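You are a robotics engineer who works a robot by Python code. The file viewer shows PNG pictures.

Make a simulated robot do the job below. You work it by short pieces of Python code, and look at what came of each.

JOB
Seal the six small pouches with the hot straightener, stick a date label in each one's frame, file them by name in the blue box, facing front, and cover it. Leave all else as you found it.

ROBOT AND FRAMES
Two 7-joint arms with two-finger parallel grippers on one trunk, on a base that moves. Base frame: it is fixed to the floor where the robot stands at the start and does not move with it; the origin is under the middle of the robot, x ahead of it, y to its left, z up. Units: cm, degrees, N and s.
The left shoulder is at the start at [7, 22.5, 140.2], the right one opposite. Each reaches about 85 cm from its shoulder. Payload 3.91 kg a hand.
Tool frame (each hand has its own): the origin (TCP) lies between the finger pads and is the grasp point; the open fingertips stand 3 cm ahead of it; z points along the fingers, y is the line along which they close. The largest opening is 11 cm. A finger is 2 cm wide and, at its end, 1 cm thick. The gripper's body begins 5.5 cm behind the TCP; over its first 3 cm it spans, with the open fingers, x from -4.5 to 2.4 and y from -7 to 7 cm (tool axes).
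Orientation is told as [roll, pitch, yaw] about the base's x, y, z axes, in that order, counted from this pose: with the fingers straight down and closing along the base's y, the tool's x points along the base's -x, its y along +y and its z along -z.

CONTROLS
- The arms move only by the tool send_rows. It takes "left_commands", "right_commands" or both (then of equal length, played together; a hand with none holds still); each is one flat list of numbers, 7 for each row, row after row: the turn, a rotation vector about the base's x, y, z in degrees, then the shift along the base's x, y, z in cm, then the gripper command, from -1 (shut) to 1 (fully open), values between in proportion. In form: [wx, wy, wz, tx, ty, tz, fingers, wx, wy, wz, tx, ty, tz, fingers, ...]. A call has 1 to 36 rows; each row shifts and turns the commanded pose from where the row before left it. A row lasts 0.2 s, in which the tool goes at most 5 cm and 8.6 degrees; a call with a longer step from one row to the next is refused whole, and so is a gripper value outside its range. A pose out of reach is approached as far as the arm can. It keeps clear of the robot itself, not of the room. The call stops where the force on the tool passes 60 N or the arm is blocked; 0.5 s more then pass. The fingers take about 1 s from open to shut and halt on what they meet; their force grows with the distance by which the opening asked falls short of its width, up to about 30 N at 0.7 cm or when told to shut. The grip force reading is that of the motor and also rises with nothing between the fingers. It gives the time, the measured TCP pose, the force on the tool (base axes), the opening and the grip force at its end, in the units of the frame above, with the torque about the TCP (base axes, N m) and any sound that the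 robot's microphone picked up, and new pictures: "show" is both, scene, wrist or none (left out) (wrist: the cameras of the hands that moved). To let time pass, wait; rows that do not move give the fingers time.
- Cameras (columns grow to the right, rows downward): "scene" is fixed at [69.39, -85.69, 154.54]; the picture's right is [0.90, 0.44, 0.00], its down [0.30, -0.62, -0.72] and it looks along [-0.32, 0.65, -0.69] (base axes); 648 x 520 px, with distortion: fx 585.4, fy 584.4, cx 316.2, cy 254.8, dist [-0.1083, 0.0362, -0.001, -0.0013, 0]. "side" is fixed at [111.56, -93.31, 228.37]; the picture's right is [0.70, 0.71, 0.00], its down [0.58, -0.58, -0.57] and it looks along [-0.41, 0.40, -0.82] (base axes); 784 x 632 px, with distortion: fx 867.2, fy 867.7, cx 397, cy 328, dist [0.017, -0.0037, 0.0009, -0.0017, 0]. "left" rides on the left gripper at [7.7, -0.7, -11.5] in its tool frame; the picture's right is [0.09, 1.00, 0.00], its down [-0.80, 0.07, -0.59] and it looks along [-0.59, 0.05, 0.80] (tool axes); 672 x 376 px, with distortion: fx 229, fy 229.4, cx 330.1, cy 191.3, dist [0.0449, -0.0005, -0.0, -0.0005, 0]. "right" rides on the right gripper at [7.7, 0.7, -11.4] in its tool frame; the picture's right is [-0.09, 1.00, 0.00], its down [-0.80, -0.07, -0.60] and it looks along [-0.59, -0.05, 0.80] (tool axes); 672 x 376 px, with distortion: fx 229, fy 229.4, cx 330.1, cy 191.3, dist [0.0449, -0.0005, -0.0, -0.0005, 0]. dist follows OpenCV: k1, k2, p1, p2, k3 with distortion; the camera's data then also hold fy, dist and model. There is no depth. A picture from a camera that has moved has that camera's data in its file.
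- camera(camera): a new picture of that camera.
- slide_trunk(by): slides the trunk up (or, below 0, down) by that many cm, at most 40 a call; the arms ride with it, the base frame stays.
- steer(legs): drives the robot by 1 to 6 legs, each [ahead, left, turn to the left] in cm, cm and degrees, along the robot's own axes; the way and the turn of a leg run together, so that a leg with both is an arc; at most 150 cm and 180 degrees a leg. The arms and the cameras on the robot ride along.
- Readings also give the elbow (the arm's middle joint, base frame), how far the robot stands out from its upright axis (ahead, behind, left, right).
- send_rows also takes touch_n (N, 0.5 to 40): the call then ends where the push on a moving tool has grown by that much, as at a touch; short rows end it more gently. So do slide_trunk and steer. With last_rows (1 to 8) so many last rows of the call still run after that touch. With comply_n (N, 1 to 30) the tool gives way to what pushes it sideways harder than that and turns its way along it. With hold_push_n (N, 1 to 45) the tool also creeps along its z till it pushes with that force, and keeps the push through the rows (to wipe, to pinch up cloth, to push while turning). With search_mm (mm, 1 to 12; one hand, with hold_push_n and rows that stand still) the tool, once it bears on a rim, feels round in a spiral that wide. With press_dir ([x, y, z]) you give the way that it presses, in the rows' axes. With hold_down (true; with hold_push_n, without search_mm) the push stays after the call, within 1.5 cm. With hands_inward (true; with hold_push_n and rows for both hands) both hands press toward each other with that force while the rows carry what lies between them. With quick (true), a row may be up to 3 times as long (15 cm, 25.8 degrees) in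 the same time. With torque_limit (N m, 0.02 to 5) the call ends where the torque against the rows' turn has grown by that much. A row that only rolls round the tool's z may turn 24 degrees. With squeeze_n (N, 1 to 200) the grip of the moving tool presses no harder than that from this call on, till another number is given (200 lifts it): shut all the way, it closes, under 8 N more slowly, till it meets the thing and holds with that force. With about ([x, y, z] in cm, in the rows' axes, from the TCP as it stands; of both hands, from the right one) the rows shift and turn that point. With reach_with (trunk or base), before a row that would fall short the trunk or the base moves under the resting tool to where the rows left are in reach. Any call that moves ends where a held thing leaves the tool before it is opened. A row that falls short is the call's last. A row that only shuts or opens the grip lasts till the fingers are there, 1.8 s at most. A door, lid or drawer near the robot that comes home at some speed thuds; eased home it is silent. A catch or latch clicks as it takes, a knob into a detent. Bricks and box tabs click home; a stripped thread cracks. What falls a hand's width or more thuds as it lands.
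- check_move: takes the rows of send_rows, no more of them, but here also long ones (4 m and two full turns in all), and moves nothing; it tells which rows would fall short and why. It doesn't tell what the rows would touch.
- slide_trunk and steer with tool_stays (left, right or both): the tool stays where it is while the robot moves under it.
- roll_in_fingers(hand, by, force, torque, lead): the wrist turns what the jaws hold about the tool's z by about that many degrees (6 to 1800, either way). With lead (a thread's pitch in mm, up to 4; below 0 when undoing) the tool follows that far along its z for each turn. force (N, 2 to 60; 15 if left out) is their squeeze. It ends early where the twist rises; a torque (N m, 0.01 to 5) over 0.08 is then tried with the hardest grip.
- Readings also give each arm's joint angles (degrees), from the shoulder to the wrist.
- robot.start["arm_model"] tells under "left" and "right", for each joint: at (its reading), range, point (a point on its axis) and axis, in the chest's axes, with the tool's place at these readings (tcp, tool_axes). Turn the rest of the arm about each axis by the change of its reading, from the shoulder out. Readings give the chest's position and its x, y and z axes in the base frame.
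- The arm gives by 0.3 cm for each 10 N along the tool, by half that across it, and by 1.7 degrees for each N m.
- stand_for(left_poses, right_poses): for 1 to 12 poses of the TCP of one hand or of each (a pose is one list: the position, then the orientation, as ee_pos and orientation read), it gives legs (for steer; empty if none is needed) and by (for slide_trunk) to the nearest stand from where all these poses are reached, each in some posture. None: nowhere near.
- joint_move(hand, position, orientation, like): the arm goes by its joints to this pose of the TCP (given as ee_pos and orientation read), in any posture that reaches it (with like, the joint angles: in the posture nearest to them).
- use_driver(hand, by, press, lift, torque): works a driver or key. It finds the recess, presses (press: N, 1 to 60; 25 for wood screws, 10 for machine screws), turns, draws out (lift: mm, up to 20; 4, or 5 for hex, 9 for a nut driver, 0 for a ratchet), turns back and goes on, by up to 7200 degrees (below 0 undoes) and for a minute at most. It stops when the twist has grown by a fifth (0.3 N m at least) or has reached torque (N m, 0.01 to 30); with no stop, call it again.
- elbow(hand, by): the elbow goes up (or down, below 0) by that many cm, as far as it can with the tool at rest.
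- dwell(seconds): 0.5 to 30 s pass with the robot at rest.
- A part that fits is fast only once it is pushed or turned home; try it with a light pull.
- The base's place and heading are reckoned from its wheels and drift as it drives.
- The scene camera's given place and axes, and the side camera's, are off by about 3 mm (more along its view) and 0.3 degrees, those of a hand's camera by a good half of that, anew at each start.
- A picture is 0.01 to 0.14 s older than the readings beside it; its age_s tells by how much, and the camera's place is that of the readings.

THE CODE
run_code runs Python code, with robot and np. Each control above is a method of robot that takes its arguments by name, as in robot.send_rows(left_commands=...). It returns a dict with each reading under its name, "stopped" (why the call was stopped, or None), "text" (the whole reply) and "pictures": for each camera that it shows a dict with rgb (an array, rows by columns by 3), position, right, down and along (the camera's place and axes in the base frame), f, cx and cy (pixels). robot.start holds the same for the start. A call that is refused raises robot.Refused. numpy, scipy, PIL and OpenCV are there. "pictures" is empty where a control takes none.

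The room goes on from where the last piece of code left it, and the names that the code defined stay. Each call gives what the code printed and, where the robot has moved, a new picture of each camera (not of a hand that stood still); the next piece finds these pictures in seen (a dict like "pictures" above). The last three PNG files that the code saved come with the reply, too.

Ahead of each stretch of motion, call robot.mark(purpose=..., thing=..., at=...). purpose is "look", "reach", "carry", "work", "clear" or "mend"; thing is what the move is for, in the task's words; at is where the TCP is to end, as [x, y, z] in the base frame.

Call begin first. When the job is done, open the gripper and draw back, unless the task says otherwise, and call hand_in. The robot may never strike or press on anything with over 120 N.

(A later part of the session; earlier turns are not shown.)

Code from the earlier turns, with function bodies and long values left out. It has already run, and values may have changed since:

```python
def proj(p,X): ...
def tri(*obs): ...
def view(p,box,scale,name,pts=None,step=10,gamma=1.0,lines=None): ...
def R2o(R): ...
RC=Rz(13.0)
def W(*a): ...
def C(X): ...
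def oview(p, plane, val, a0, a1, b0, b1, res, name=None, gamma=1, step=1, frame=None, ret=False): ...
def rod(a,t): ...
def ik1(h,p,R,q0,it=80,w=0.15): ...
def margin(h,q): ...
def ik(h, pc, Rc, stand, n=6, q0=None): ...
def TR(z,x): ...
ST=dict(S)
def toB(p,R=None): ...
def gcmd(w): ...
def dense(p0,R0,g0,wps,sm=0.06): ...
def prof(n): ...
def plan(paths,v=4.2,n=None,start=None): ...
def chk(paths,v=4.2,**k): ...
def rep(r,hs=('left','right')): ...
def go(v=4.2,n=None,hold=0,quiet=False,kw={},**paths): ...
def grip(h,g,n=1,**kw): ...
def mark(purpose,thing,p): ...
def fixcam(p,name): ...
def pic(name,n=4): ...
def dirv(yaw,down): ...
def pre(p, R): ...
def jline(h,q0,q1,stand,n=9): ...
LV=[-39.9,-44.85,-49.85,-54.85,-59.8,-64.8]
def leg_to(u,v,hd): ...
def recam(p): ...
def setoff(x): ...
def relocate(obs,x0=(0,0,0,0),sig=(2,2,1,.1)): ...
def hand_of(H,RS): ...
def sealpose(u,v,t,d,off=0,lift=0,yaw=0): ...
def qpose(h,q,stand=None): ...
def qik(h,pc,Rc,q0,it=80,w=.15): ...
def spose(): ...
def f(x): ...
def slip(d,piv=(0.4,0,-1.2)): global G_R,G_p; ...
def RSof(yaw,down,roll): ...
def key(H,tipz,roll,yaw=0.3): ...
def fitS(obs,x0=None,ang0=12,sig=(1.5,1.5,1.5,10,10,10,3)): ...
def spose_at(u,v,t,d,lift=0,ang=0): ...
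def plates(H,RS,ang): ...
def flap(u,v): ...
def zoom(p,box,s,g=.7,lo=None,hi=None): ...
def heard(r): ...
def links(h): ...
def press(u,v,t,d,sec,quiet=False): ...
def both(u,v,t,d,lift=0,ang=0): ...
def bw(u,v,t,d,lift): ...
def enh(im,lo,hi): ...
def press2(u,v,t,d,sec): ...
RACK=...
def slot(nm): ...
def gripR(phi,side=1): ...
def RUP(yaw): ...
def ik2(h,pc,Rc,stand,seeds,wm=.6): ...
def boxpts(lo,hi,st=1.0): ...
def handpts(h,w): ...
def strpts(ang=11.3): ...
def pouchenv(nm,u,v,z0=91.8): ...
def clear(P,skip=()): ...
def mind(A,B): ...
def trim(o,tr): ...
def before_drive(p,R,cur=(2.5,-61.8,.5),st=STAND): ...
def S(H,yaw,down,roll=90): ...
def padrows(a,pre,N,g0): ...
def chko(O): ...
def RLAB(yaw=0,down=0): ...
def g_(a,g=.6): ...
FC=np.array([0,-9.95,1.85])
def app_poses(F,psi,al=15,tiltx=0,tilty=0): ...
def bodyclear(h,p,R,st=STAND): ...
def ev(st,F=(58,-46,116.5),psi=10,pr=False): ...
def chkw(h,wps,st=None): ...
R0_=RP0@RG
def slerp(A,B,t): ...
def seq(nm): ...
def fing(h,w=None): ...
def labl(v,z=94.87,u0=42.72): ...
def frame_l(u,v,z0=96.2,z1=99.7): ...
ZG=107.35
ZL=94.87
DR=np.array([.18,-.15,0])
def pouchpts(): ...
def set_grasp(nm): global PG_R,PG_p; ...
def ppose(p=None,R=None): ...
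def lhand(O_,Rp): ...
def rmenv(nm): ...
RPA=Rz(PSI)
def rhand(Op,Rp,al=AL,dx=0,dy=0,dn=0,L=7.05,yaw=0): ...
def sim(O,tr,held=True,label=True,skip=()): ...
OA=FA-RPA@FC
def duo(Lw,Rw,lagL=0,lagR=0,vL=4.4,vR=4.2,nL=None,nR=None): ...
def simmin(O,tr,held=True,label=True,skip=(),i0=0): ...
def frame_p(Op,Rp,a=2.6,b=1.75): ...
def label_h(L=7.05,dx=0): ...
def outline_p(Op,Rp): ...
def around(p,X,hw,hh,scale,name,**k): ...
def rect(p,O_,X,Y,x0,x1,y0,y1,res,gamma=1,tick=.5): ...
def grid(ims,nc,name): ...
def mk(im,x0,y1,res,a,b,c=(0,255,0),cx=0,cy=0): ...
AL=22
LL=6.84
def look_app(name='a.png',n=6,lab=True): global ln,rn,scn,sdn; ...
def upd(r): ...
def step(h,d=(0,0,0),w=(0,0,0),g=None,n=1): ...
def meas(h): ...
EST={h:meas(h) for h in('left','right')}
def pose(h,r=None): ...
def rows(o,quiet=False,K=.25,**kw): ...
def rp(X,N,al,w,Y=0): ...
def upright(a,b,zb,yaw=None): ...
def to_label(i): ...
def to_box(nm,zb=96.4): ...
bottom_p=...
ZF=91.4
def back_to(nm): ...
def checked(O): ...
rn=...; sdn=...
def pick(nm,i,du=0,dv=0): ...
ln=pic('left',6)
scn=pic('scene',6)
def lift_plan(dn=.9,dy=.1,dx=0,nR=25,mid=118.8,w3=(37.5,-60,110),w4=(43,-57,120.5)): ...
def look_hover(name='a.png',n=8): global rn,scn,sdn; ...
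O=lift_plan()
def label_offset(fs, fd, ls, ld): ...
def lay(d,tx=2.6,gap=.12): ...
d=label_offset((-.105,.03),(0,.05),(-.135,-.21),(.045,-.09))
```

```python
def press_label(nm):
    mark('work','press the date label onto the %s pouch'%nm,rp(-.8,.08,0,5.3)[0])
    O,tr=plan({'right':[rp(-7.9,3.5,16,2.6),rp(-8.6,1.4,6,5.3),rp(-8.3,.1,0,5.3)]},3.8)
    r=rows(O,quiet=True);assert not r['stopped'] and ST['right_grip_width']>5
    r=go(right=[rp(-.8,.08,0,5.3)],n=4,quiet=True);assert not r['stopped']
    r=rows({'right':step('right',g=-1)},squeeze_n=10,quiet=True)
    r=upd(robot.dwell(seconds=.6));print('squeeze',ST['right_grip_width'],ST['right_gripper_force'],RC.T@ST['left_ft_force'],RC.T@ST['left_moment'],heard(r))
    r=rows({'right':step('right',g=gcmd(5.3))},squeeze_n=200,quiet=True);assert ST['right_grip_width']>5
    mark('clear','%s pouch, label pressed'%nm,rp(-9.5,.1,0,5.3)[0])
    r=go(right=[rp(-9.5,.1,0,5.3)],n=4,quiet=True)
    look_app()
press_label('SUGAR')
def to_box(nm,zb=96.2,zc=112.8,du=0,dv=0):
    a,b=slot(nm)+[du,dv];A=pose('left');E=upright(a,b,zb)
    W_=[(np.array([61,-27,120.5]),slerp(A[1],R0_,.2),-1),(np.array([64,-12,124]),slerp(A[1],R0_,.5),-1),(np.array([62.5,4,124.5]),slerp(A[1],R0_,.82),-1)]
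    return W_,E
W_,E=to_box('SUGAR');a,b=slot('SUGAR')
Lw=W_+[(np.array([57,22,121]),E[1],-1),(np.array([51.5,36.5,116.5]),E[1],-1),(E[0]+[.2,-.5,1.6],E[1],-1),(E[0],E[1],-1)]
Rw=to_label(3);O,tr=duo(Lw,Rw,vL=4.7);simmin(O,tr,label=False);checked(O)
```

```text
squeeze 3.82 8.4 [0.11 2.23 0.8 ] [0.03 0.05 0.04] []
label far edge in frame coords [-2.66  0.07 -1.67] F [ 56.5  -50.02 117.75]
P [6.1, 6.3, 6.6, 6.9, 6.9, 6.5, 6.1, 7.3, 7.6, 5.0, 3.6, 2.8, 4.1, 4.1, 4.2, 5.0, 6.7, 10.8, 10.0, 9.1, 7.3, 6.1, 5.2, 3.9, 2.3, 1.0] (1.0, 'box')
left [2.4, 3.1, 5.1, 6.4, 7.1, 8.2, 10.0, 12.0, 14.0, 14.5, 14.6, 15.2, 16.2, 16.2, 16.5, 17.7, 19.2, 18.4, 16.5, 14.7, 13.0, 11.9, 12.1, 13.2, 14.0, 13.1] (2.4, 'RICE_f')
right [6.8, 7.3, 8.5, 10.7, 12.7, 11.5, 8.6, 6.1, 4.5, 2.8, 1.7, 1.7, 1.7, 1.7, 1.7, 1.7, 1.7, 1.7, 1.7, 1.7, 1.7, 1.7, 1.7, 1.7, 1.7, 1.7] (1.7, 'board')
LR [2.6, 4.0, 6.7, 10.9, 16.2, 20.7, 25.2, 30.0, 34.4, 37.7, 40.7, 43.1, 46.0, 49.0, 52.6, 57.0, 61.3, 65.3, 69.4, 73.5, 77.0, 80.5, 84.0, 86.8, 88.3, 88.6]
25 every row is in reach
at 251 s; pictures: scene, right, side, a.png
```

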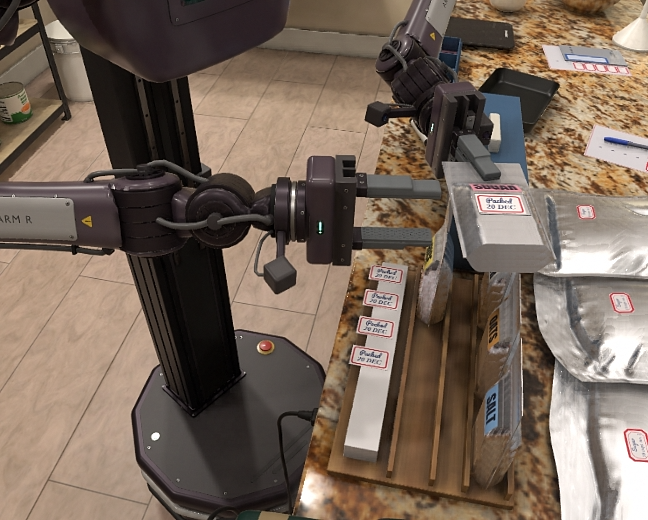

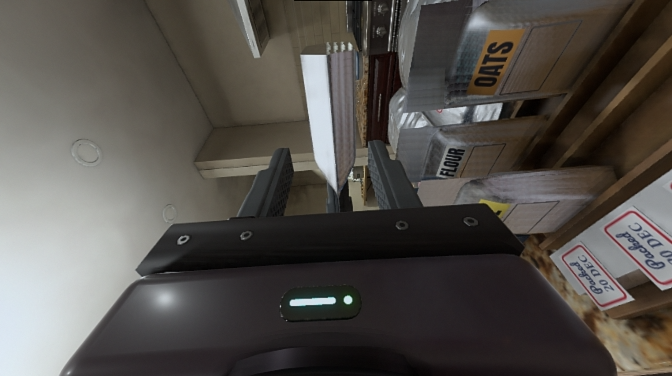

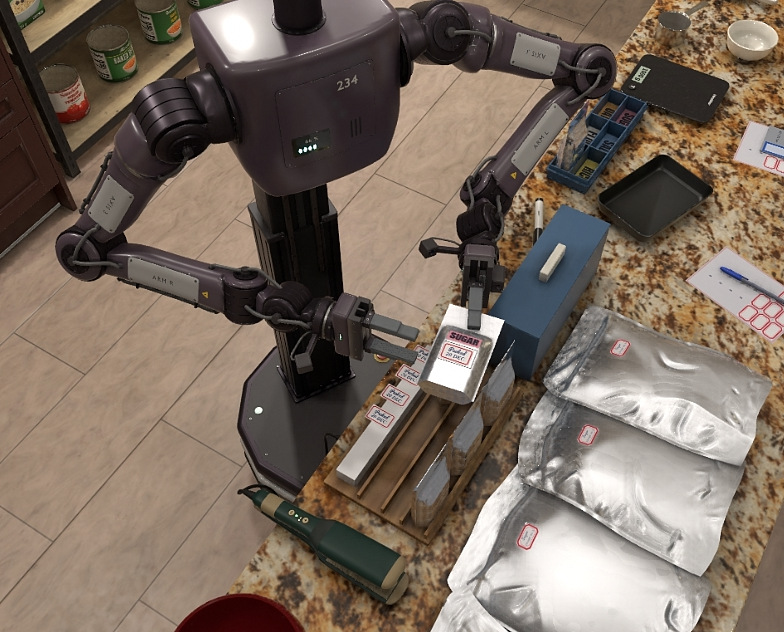

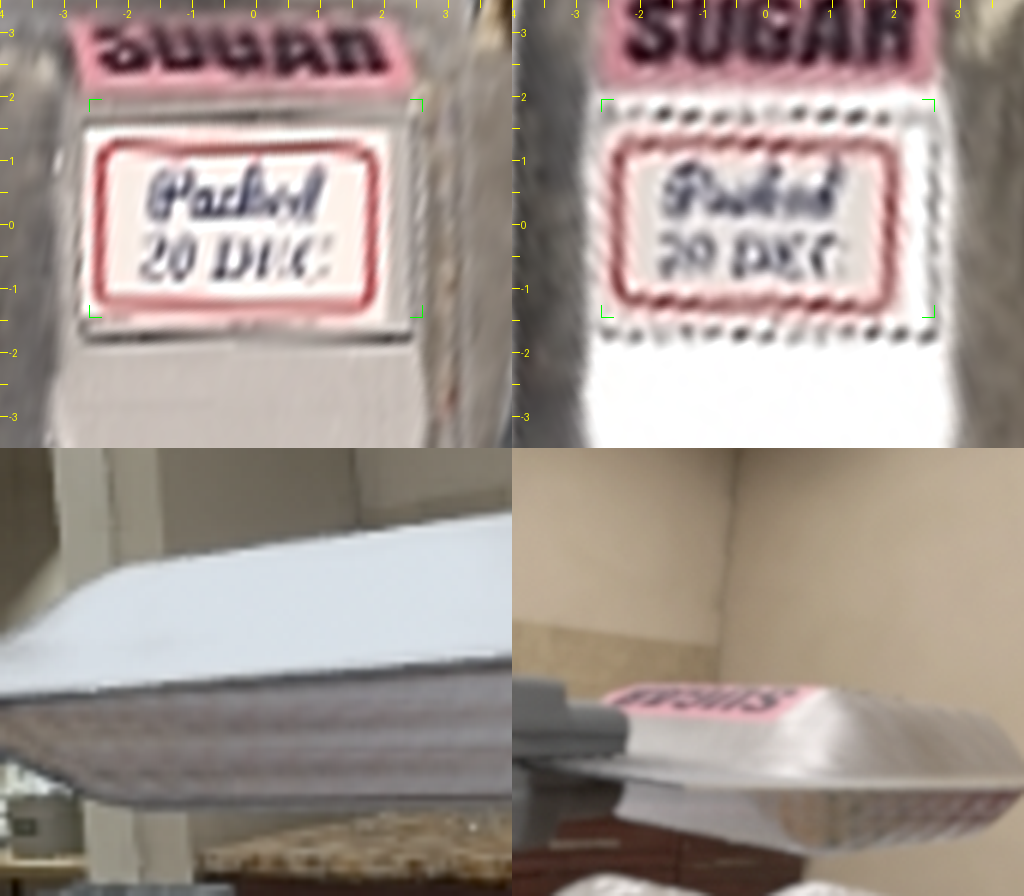

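```python
def look_slot(nm,name='a.png'):
    global ln,scn,sdn
    ln=pic('left',10);scn=pic('scene',6);sdn=pic('side',6);a,b=slot(nm);Op,Rp=ppose();bt=Op-16.1*Rp[:,1];print('slot',a,b,'bottom',bt)
    A=oview(ln,'z',95.1,round(b+6.5),round(b+6.5)-13,round(a+6.5),round(a+6.5)-13,50,gamma=.7,step=.5)
    Bm=oview(ln,'z',bt[2],round(b+6.5),round(b+6.5)-13,round(a+6.5),round(a+6.5)-13,50,gamma=.7,step=.5)
    grid([A,Bm],2,name)
    around(sdn,(a,b,97),45,45,8,'b.png',gamma=.7,lines=[bottom_p(Op,Rp)])
mark('carry','SUGAR pouch to its slot in the blue box',Lw[-1][0])
r=rows(O);look_slot('SUGAR')
view(ln,(250,0,450,150),5,'c.png',gamma=.7)
```

```text
left p [ 49.25  41.39 111.71] z [-0.01 -0.26 -0.97] x [ 0.02  0.97 -0.26] w 0.07 gf 29.6 F [ 0.5  0.4 -1.5] M [0.02 0.01 0.01] q [  30.  111. -118.   50.    4.   72.   23.]
right p [ 38.69 -54.98  94.9 ] z [ 1.  0. -0.] x [ 0. -1.  0.] w 1.58 gf 0.1 F [-1.23 -0.43  0.1 ] M [ 0.05  0.01 -0.01] q [-26.  30. -33.  95.  15.  30. -74.]
time: 257.2 | left joints allow a turn about the tool's z of: [230.0, -210.0] | right joints allow a turn about the tool's z of: [240.0, -120.0] | stopped: None
slot 49.26466728645215 41.36215660814452 bottom [49.21 41.37 96.18]
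at 257 s; pictures: scene, right, left, side, a.png, b.png, c.png
```

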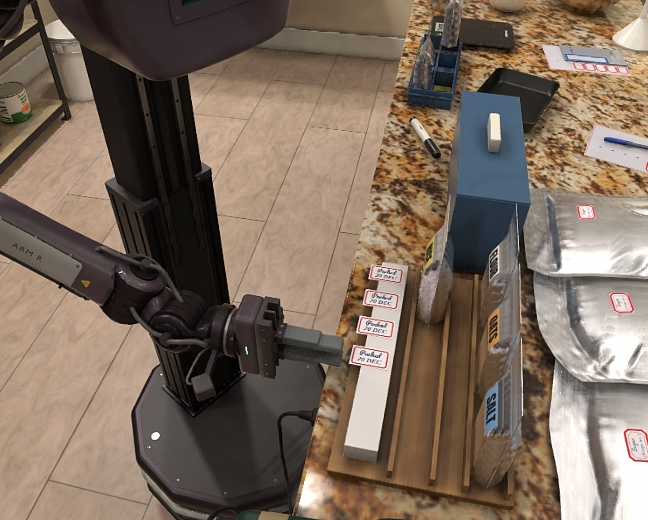

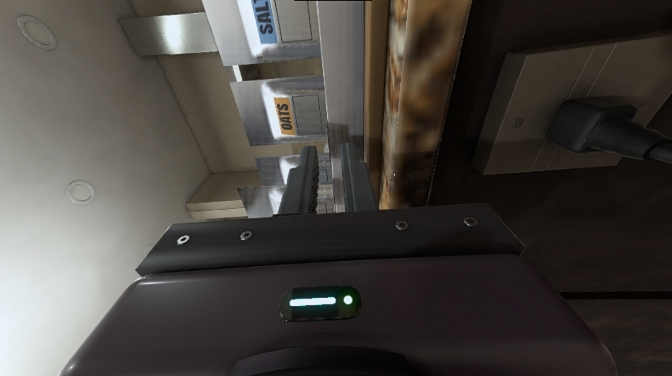

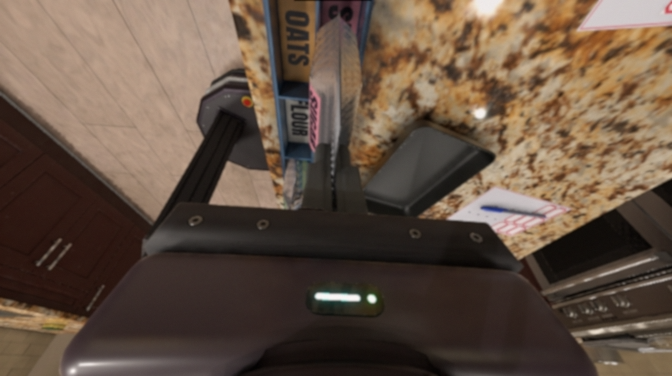

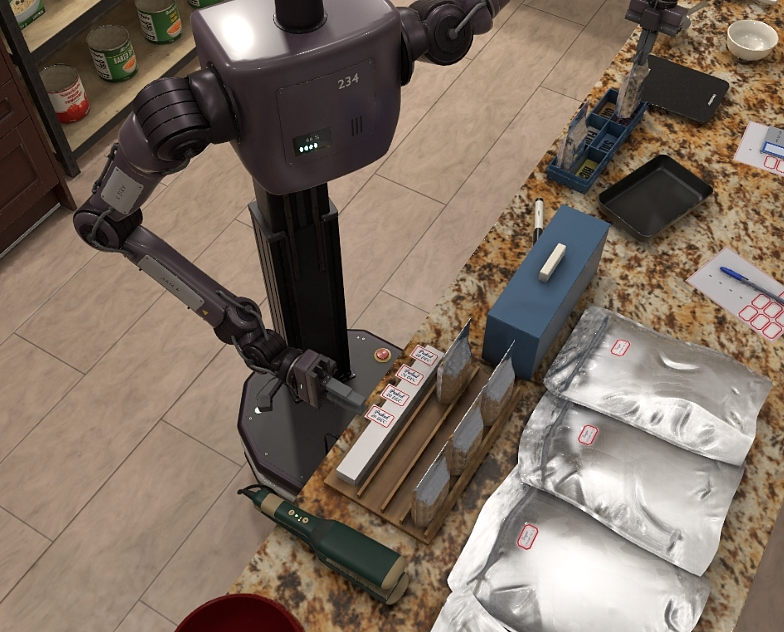

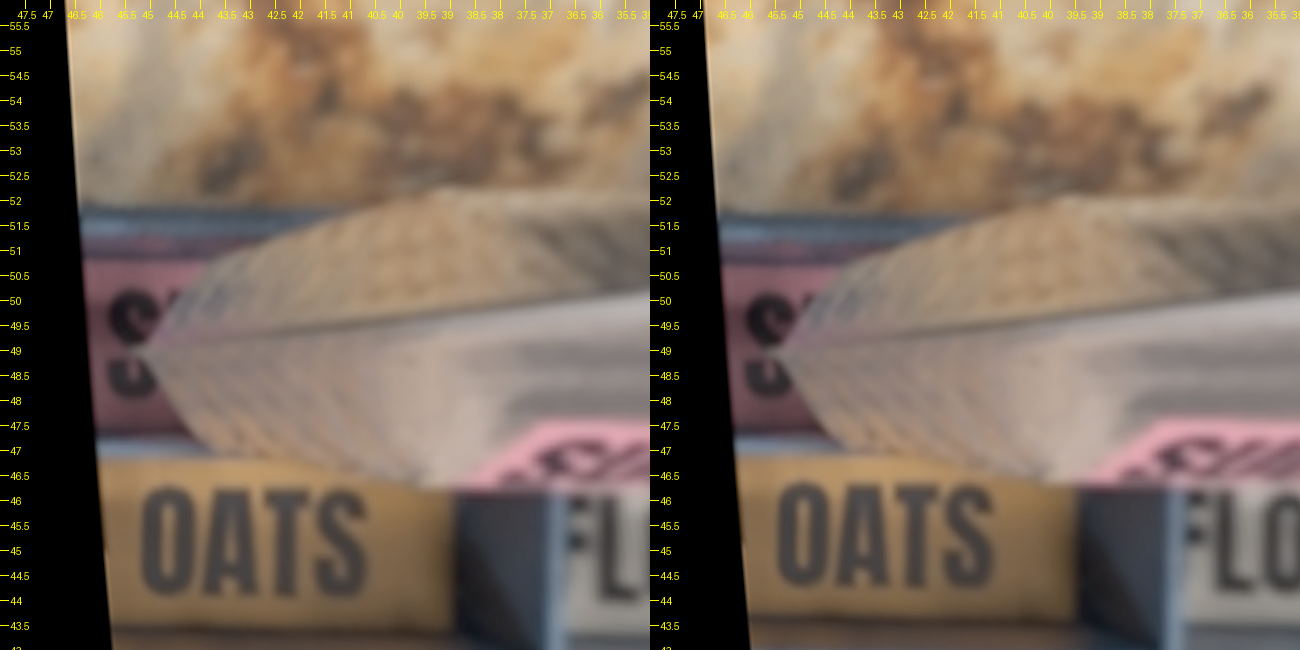

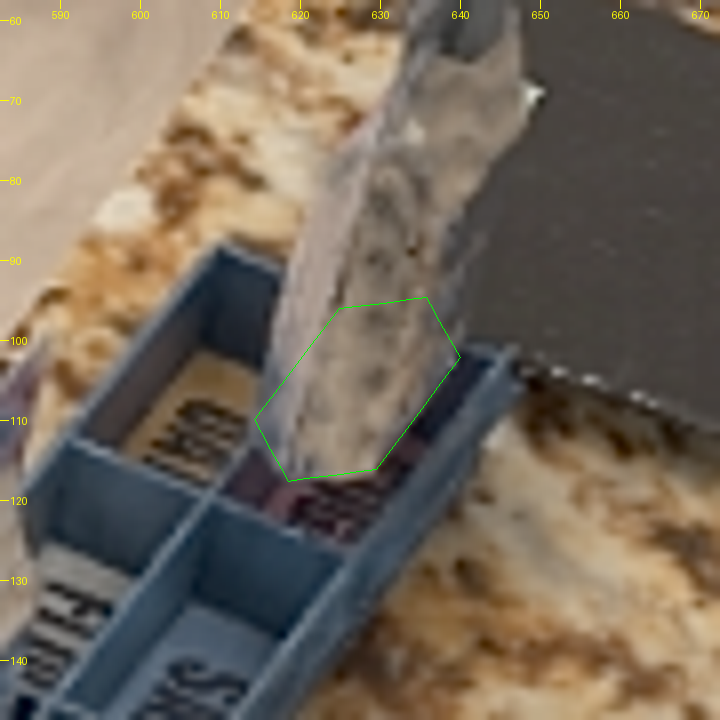

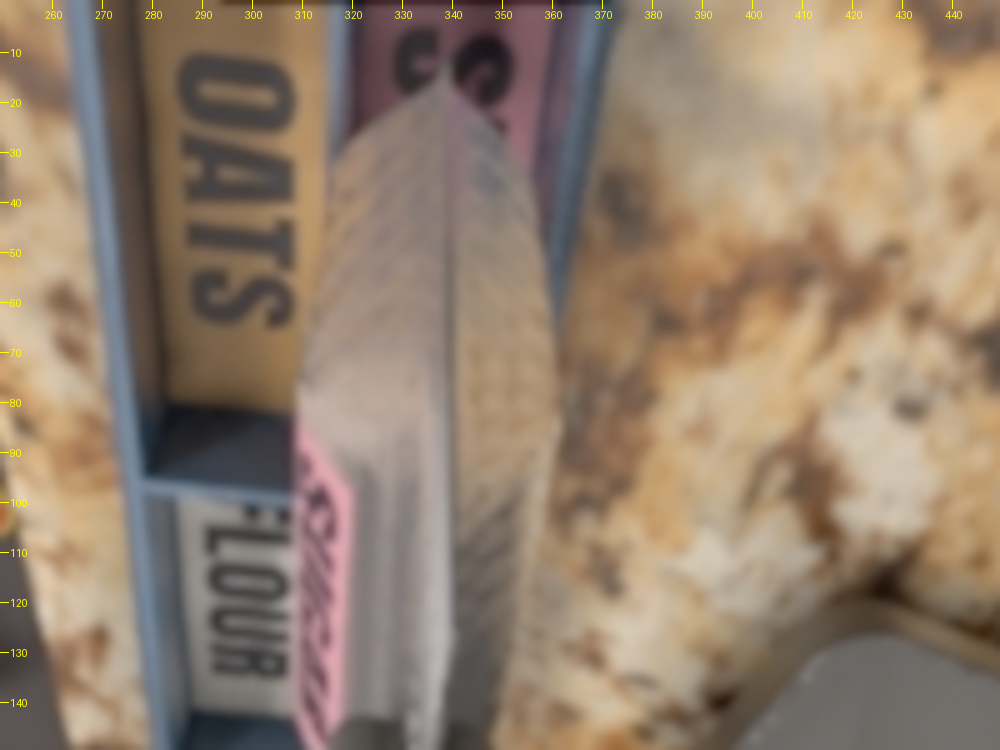

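```python
def insert(du,dv):
    Op,Rp=ppose();zb=(Op-16.1*Rp[:,1])[2]
    O={'left':np.r_[step('left',(du*.7,dv*.7,-(zb-95.55)*.5)),step('left',(du*.3,dv*.3,-(zb-95.55)*.5)),step('left',(0,0,-.9),n=3),step('left',(0,0,-2.7),n=5),step('left',(0,0,-.75),n=3)]}
    r=rows(O,touch_n=3)
    Op,Rp=ppose();b=Op-16.1*Rp[:,1];print('bottom',b);return b
bt=insert(.31,.33)
look_slot('SUGAR')
```

```text
left p [ 49.49  41.8  106.79] z [-0.01 -0.26 -0.97] x [ 0.02  0.97 -0.26] w 0.07 gf 29.8 F [ 0.16 -1.06 -1.6 ] M [-0.02 -0.01 -0.02] q [  48.  104. -134.   42.    1.   72.   20.]
time: 260.7 | left joints allow a turn about the tool's z of: [210.0, -190.0] | stopped in row 13 (left hand): the force on the tool changed by as much as was asked; the commanded pose now lies on the row's line, as far along as the tool got | stopped: stopped in row 13 (left hand): the force on the tool changed by as much as was asked; the commanded pose now lies on the row's line, as far along as the tool got
bottom [49.38 41.78 91.25]
slot 49.26466728645215 41.36215660814452 bottom [49.38 41.78 91.25]
at 261 s; pictures: scene, left, side, a.png, b.png
```

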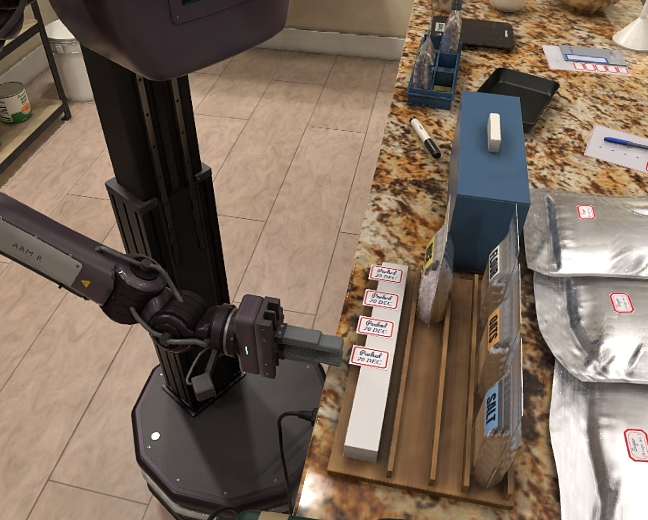

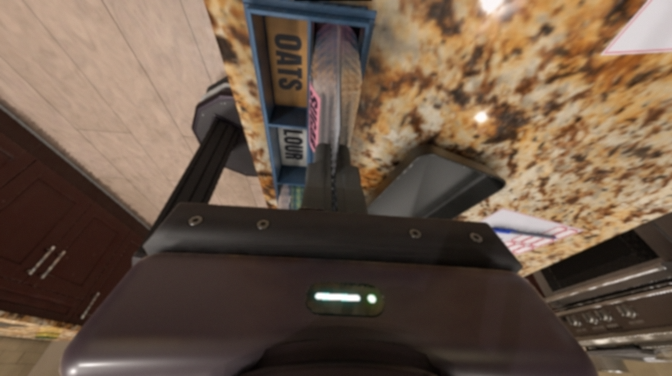

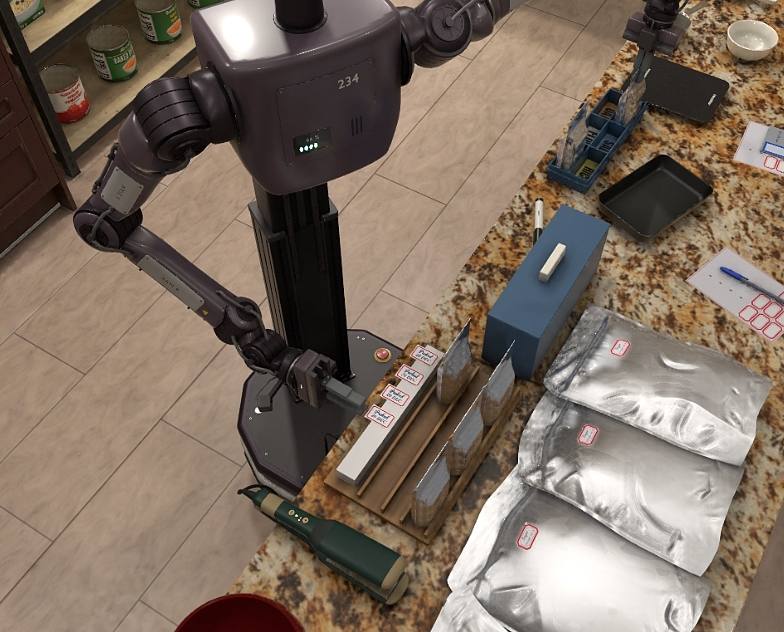

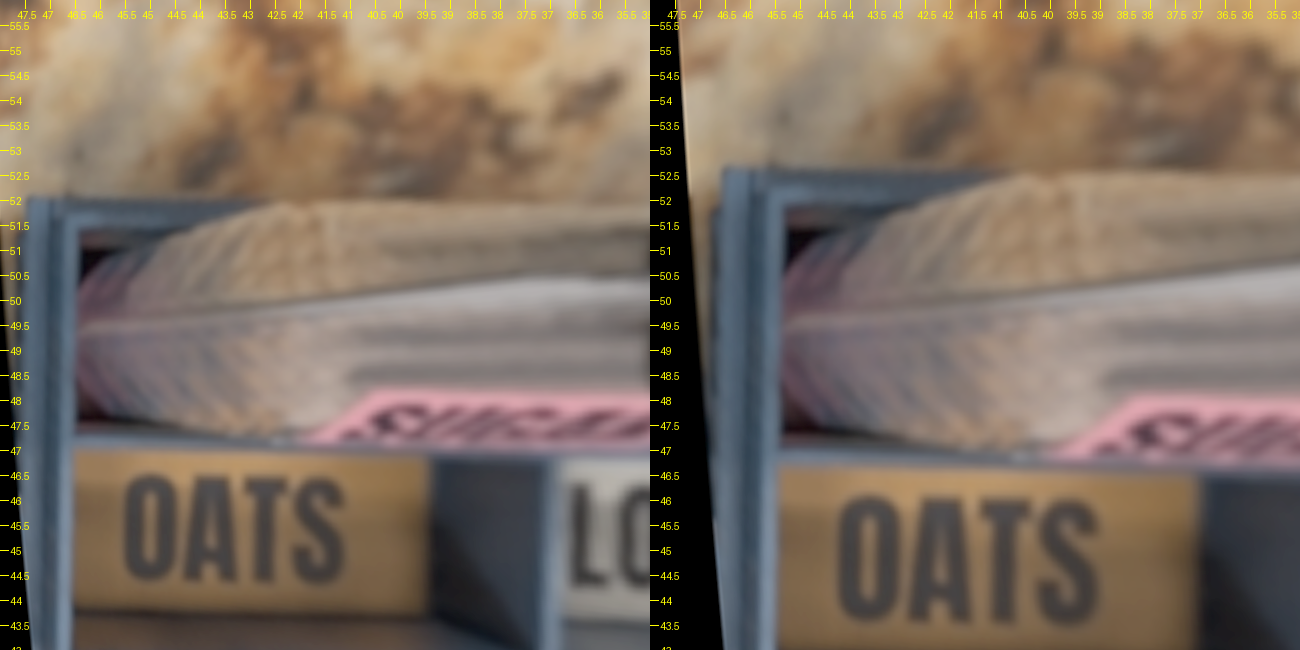

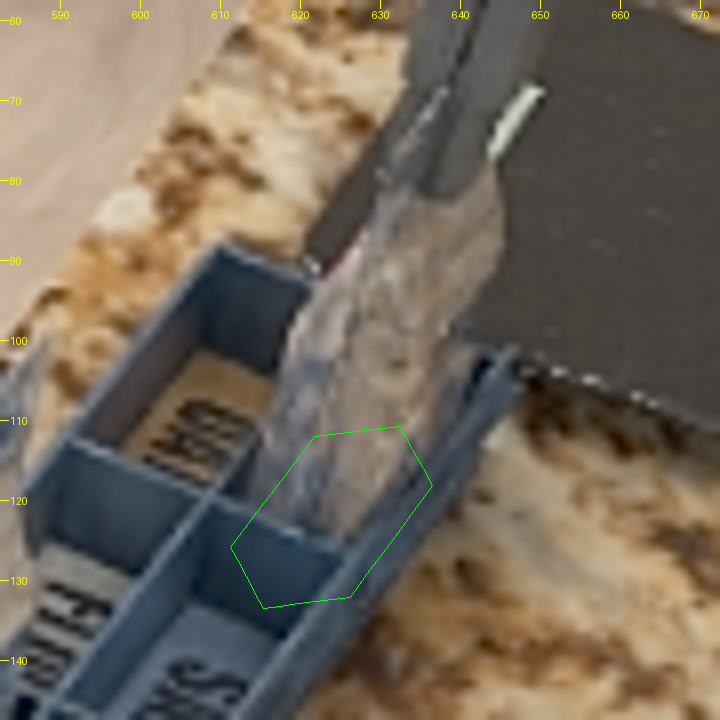

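```python
def file_and_return(nm,nxt):
    pouchenv(nm,*slot(nm),ZF)
    Lw=back_to(nxt)
    if RACK[nxt][1]>-45: Lw=Lw[:4]+[(np.array([(RACK[nxt][0]+62)/2,-30,115.3]),R0_,gcmd(2.6))]+Lw[5:]
    O,tr=plan({'left':Lw},4.8);O['left'][:,6]=gcmd(2.6)
    simmin(O,tr,held=False,label=False)
    if not checked(O): return
    mark('clear','%s pouch, filed'%nm,Lw[0][0])
    r=grip('left',gcmd(2.0),2,quiet=True)
    mark('reach','%s pouch and a date label'%nxt,(*RACK[nxt],ZG))
    r=rows(O)
def look_pick(nm,i):
    global ln,scn,sdn
    ln=pic('left',6);scn=pic('scene',6);sdn=pic('side',6)
    view(ln,(200,0,460,215),3.6,'a.png',lines=[flap(*RACK[nm])])
    around(scn,(42.5,LV[i],95),65,45,7,'b.png',lines=fing('right')+[labl(LV[i])])
file_and_return('SUGAR','RICE');look_pick('RICE',3)
```

```text
left [0.7, 1.0, 1.0, 2.9, 4.7, 6.7, 10.3, 11.4, 12.3, 13.2, 13.7, 10.6, 8.9, 8.3, 7.4, 5.9, 5.8, 5.5, 7.1, 7.0, 4.4, 3.1, 2.1, 1.4] (0.7, 'SUGAR_w')
right [1.7, 1.7, 1.7, 1.7, 1.7, 1.7, 1.7, 1.7, 1.7, 1.7, 1.7, 1.7, 1.7, 1.7, 1.7, 1.7, 1.7, 1.7, 1.7, 1.7, 1.7, 1.7, 1.7, 1.7] (1.7, 'board')
LR [91.9, 92.6, 93.4, 92.3, 89.4, 85.7, 81.8, 77.9, 74.0, 70.0, 66.2, 62.3, 58.6, 54.7, 50.8, 46.9, 43.1, 39.0, 34.7, 30.5, 26.4, 22.8, 20.5, 19.3]
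23 every row is in reach
left p [ 52.19 -40.03 111.81] z [-0.   -0.26 -0.97] x [ 0.    0.97 -0.26] w 2.59 gf 0.0 F [ 0.83 -0.4   0.1 ] M [-0.01  0.    0.02] q [-59. 146.  48. 121. -43.   5. 112.]
time: 268.3 | left joints allow a turn about the tool's z of: [280.0, -60.0] | stopped: None
at 268 s; pictures: scene, left, side, a.png, b.png
```

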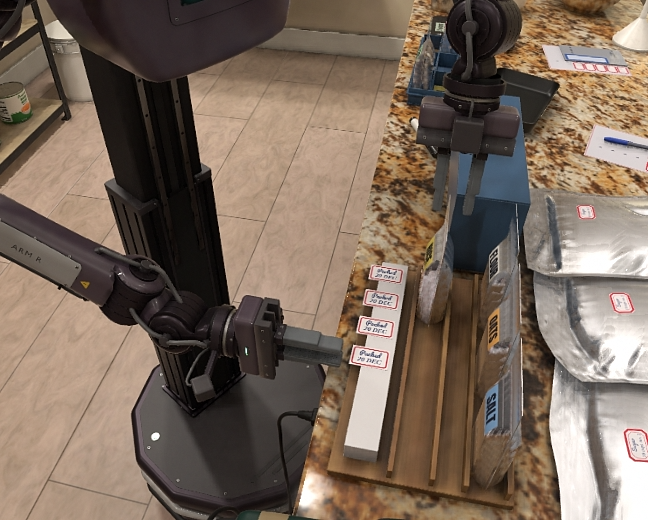

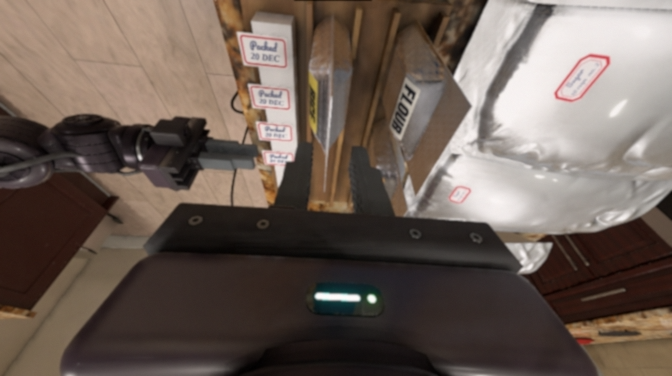

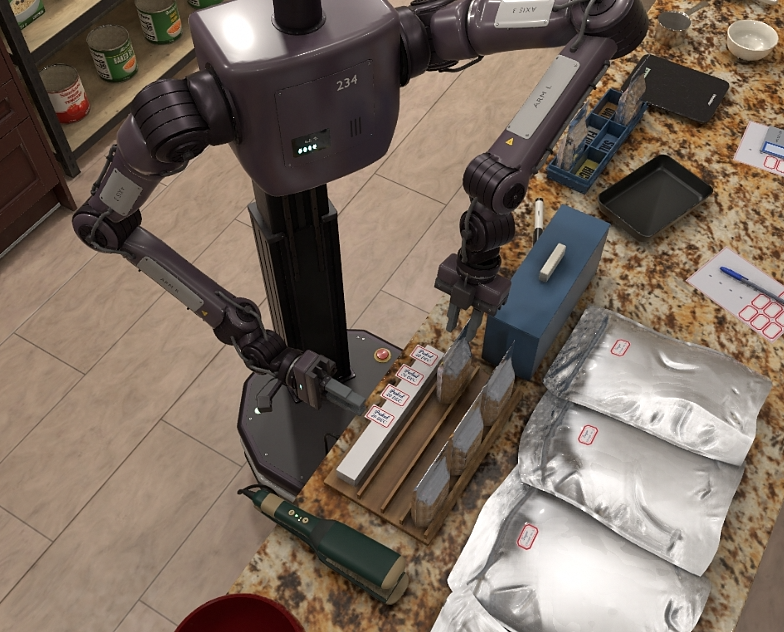

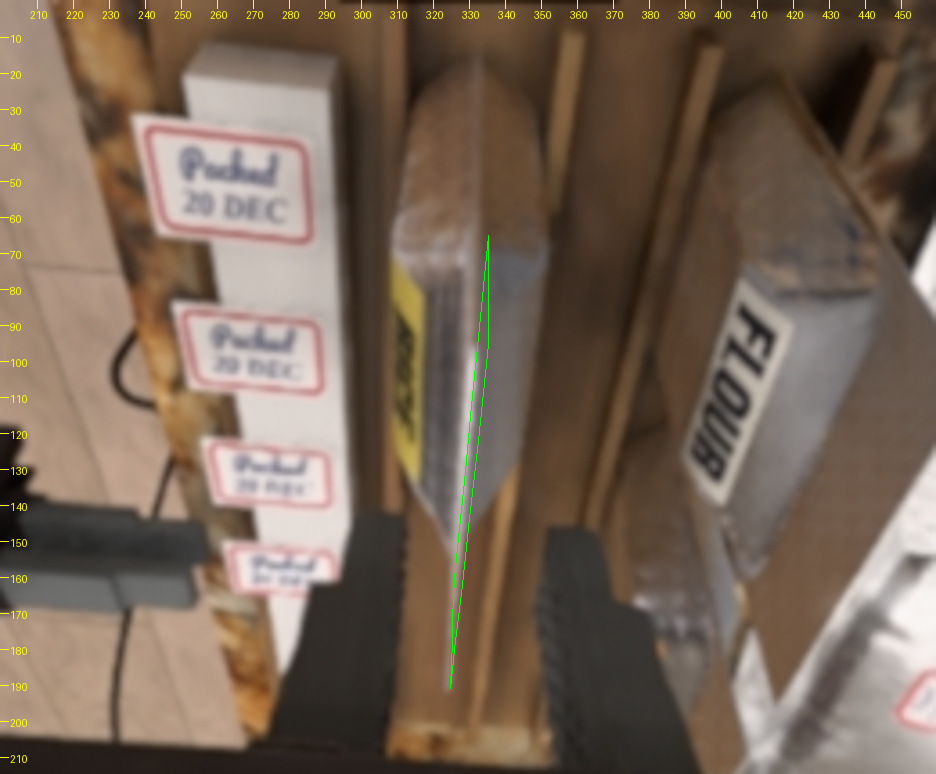

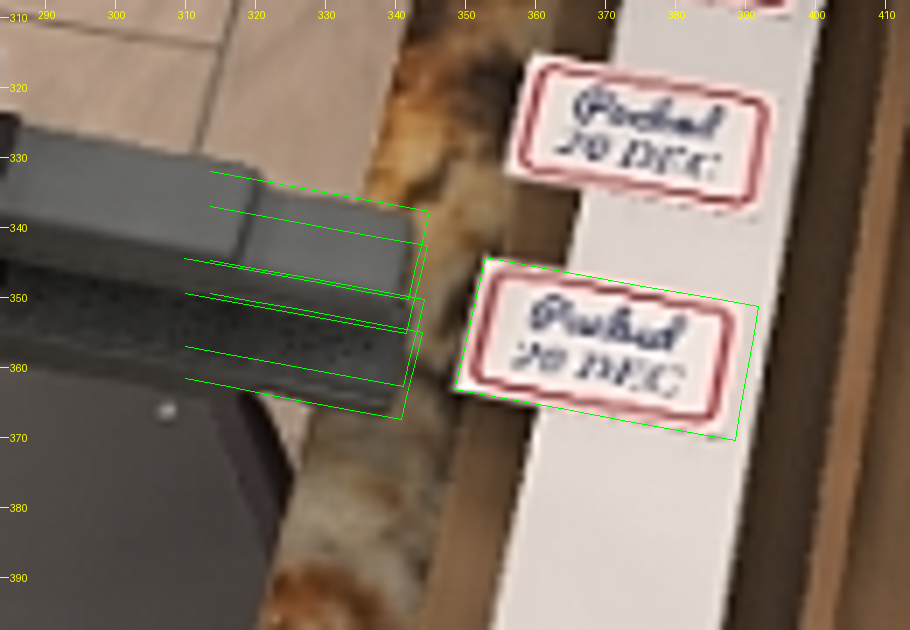

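```python
nm='RICE';u,v=RACK[nm];A=lhand(OA,RPA);a,b=slot(nm)
Wl=[((u,v,ZG),R0_),((u,v,ZG+3.5),R0_),((u,v+.5,ZG+8),slerp(R0_,A[1],.15)),((53.3,-41,118.8),slerp(R0_,A[1],.6)),A,
    (np.array([61,-27,120.5]),slerp(A[1],R0_,.2)),(np.array([64,-12,124]),slerp(A[1],R0_,.5)),(np.array([62.5,4,124.5]),slerp(A[1],R0_,.82)),((54,16,120),R0_),((a,b,112),R0_),((a,b,107),R0_)]
print(chkw('left',Wl))
print(links('left')[0])
```

```text
left hand would fall short: row 1, 5, 6 (row 1: joint 1, 2 at its end (1 is at the shoulder); short by 1.8 cm and 0.0 degrees; another posture of the arm reaches the last pose; with reach_with the robot looks for a place from which the rows are in reach)
[[ 55.23  -8.25 152.02]
 [ 51.37 -32.45 137.33]
 [ 51.96 -34.61 130.18]]
at 268 s; pictures: scene, side
```

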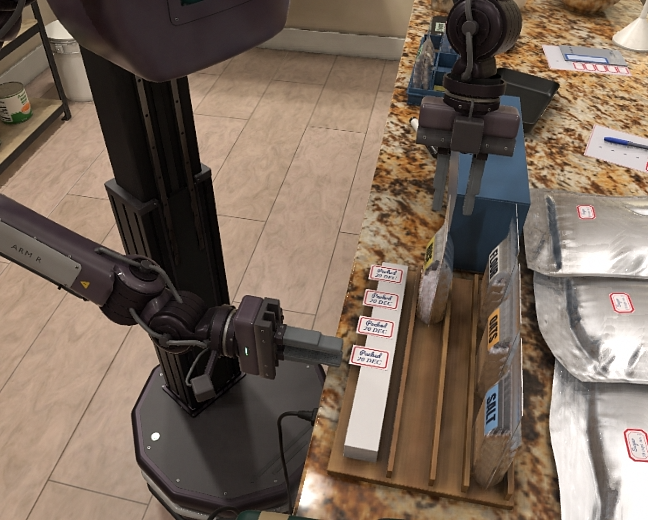

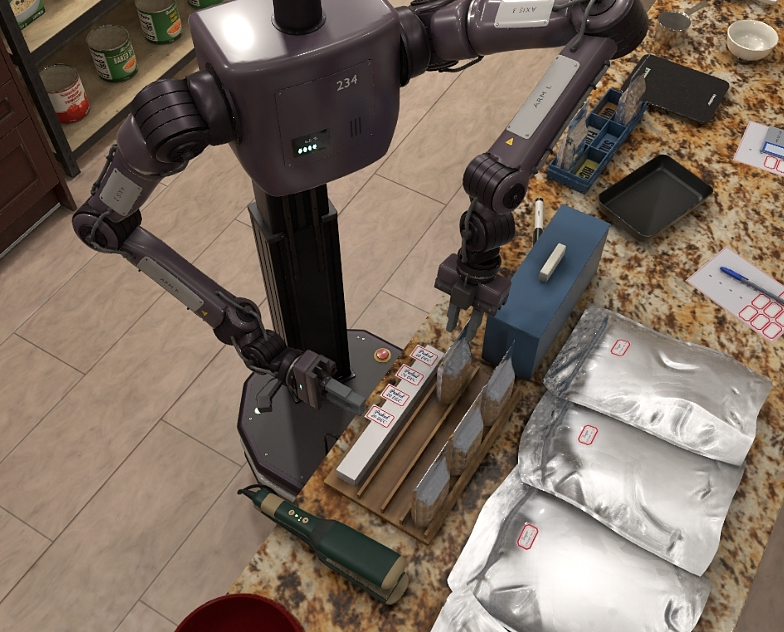

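```python
tail=[((56,-32,115),R0_),((u,v+1.2,111.8),R0_)]+Wl
for via in ([(58,-28,115)],[(60,-20,114)],[(62,-12,114)],[(62,-12,114),(60,0,113)],[(58,-15,114)],[(60,-18,114),(55,-8,113)],[(62,-12,114),(58,8,113)],[(62,-12,114),(56,14,113)]):
    w=[((54,-36,114),R0_)]+[(x,R0_) for x in via]+[(x,R0_) for x in via[-2::-1]]
    print(via,chkw('left',w+tail)[:150])
q0=np.array(ST['left_joint angles'])
for P1 in [(55,-35,120),(60,-25,120),(62,-16,120),(58,-16,120)]:
    qa,e=qik('left',P1,R0_,q0,w=0);qb,e2=qik('left',P1,R0_,np.array([90,60,-100,110,-60,0,90.]),w=0)
    pts=np.array([qpose('left',qa+(qb-qa)*t)[0] for t in np.linspace(0,1,9)])
    print(P1,qa.round(),qb.round(),round(e,1),round(e2,1),np.linalg.norm(pts-P1,axis=1).max().round(1),pts[:,2].min().round(1))
```

```text
[(58, -28, 115)] left hand would fall short: row 5, 9, 10 (row 5: joint 1, 2 at its end (1 is at the shoulder); short by 1.8 cm and 0.0 degrees; another posture of the
[(60, -20, 114)] left hand would fall short: row 5, 9, 10 (row 5: joint 1, 2 at its end (1 is at the shoulder); short by 1.8 cm and 0.0 degrees; another posture of the
[(62, -12, 114)] left hand would fall short: row 5, 9, 10 (row 5: joint 1, 2 at its end (1 is at the shoulder); short by 1.8 cm and 0.0 degrees; another posture of the
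[(62, -12, 114), (60, 0, 113)] left hand would fall short: row 3, 4, 7, 11, 12 (row 3: joint 1, 5 at its end (1 is at the shoulder); short by 7.1 cm and 0.0 degrees; another posture
[(58, -15, 114)] left hand would fall short: row 5, 9, 10 (row 5: joint 1, 2 at its end (1 is at the shoulder); short by 1.8 cm and 0.0 degrees; another posture of the
[(60, -18, 114), (55, -8, 113)] left hand would fall short: row 3, 7, 11, 12 (row 3: joint 1, 5 at its end (1 is at the shoulder); short by 1.7 cm and 0.0 degrees; another posture of
[(62, -12, 114), (58, 8, 113)] left hand would fall short: row 3, 4, 7, 11, 12 (row 3: joint 1, 5 at its end (1 is at the shoulder); short by 15.4 cm and 0.0 degrees; another postur
[(62, -12, 114), (56, 14, 113)] left hand would fall short: row 3, 4, 7, 11, 12 (row 3: joint 1, 5 at its end (1 is at the shoulder); short by 22.1 cm and 0.0 degrees; another postur
(55, -35, 120) [-44. 135.  47. 124. -51.  17. 106.] [102.  54. -93. 122. -77.   8.  99.] 0.0 0.0 19.7 119.5
(60, -25, 120) [-33. 116.  34. 123. -61.  19.  84.] [105.  73. -95. 121. -81.  11.  80.] 0.0 0.0 9.0 118.7
(62, -16, 120) [-16.  97.  24. 120. -80.  16.  64.] [110.  87. -99. 119. -84.  13.  63.] 0.0 1.0 1.4 119.6
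(58, -16, 120) [-29.  88.  43. 128. -84.  13.  68.] [104.  92. -91. 128. -84.  13.  68.] 2.5 1.4 2.3 120.3
at 268 s; pictures: scene, side
```

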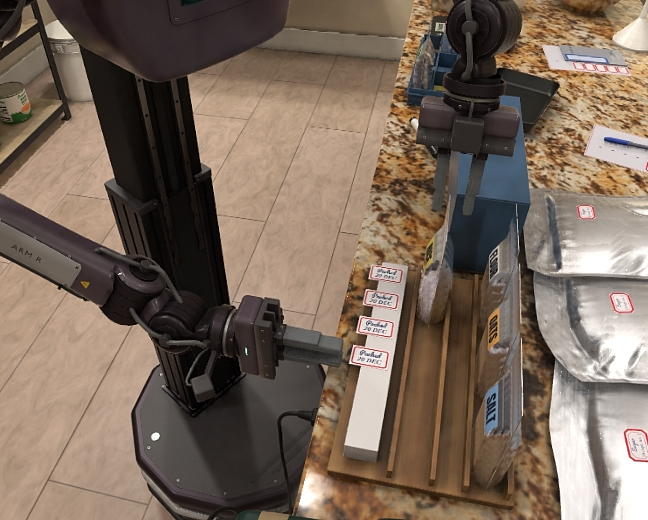

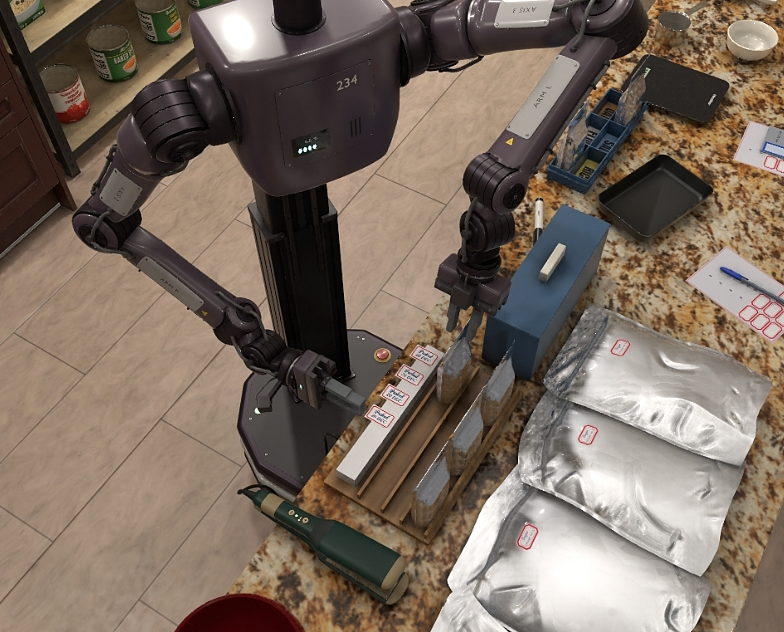

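```python
P1=np.array([60,-24.5,119.5]);P2=np.array([58,-28.5,118.5])
qa,e=qik('left',P1,R0_,q0,w=0);qb,e2=qik('left',P2,R0_,np.array([100,65,-95,118,-70,5,85.]),w=0.02)
print(qa.round(),qb.round(),e,e2)
for t in np.linspace(0,1,7):
    p_,R_=qpose('left',qa+(qb-qa)*t);print(p_.round(1),clear(handpts('left',2.6)@R_.T+p_))
mark('mend','left arm posture, to reach the RICE pouch',P2)
O,tr=plan({'left':[((53,-38,114.5),R0_),(P1,R0_)]},4.8)
if checked(O):
    r=rows(O)
    pb,Rb=toB(P2,R0_)
    r=upd(robot.joint_move(hand='left',position=[float(x) for x in pb],orientation=[float(x) for x in R2o(Rb)],like=[float(x) for x in qb]))
    EST['left']=meas('left');rep(r,['left'])
    print(chkw('left',[((u,v+1.2,111.8),R0_)]+Wl))
```

```text
[-32. 115.  33. 124. -61.  19.  83.] [105.  67. -99. 123. -76.   9.  87.] 4.150326252199282e-14 3.874918653807155e-14
[ 60.  -24.5 119.5] (9.5, 'knob')
[ 62.3 -19.1 120.1] (9.4, 'knob')
[ 62.2 -17.8 119.1] (8.6, 'knob')
[ 61.  -20.2 117.9] (7.5, 'knob')
[ 59.2 -24.5 117.5] (7.8, 'knob')
[ 57.7 -27.9 117.7] (9.3, 'cover')
[ 58.  -28.5 118.5] (10.2, 'FLOUR_f')
6 every row is in reach
left p [ 60.06 -24.49 119.55] z [ 0.   -0.26 -0.97] x [ 0.    0.97 -0.26] w 2.59 gf 0.1 F [0.69 0.76 0.4 ] M [ 0.03 -0.01  0.01] q [-32. 114.  34. 124. -62.  18.  83.]
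time: 270.5 | left joints allow a turn about the tool's z of: [260.0, -90.0] | stopped: None
left p [ 58.02 -28.6  118.59] z [-0.   -0.26 -0.97] x [-0.    0.97 -0.26] w 2.59 gf 0.1 F [ 0.55  0.59 -0.8 ] M [-0.02  0.01  0.01] q [105.  68. -99. 124. -76.   9.  87.]
time: 275.6 | stopped: None
every row is in reach
at 276 s; pictures: scene, left, side
```

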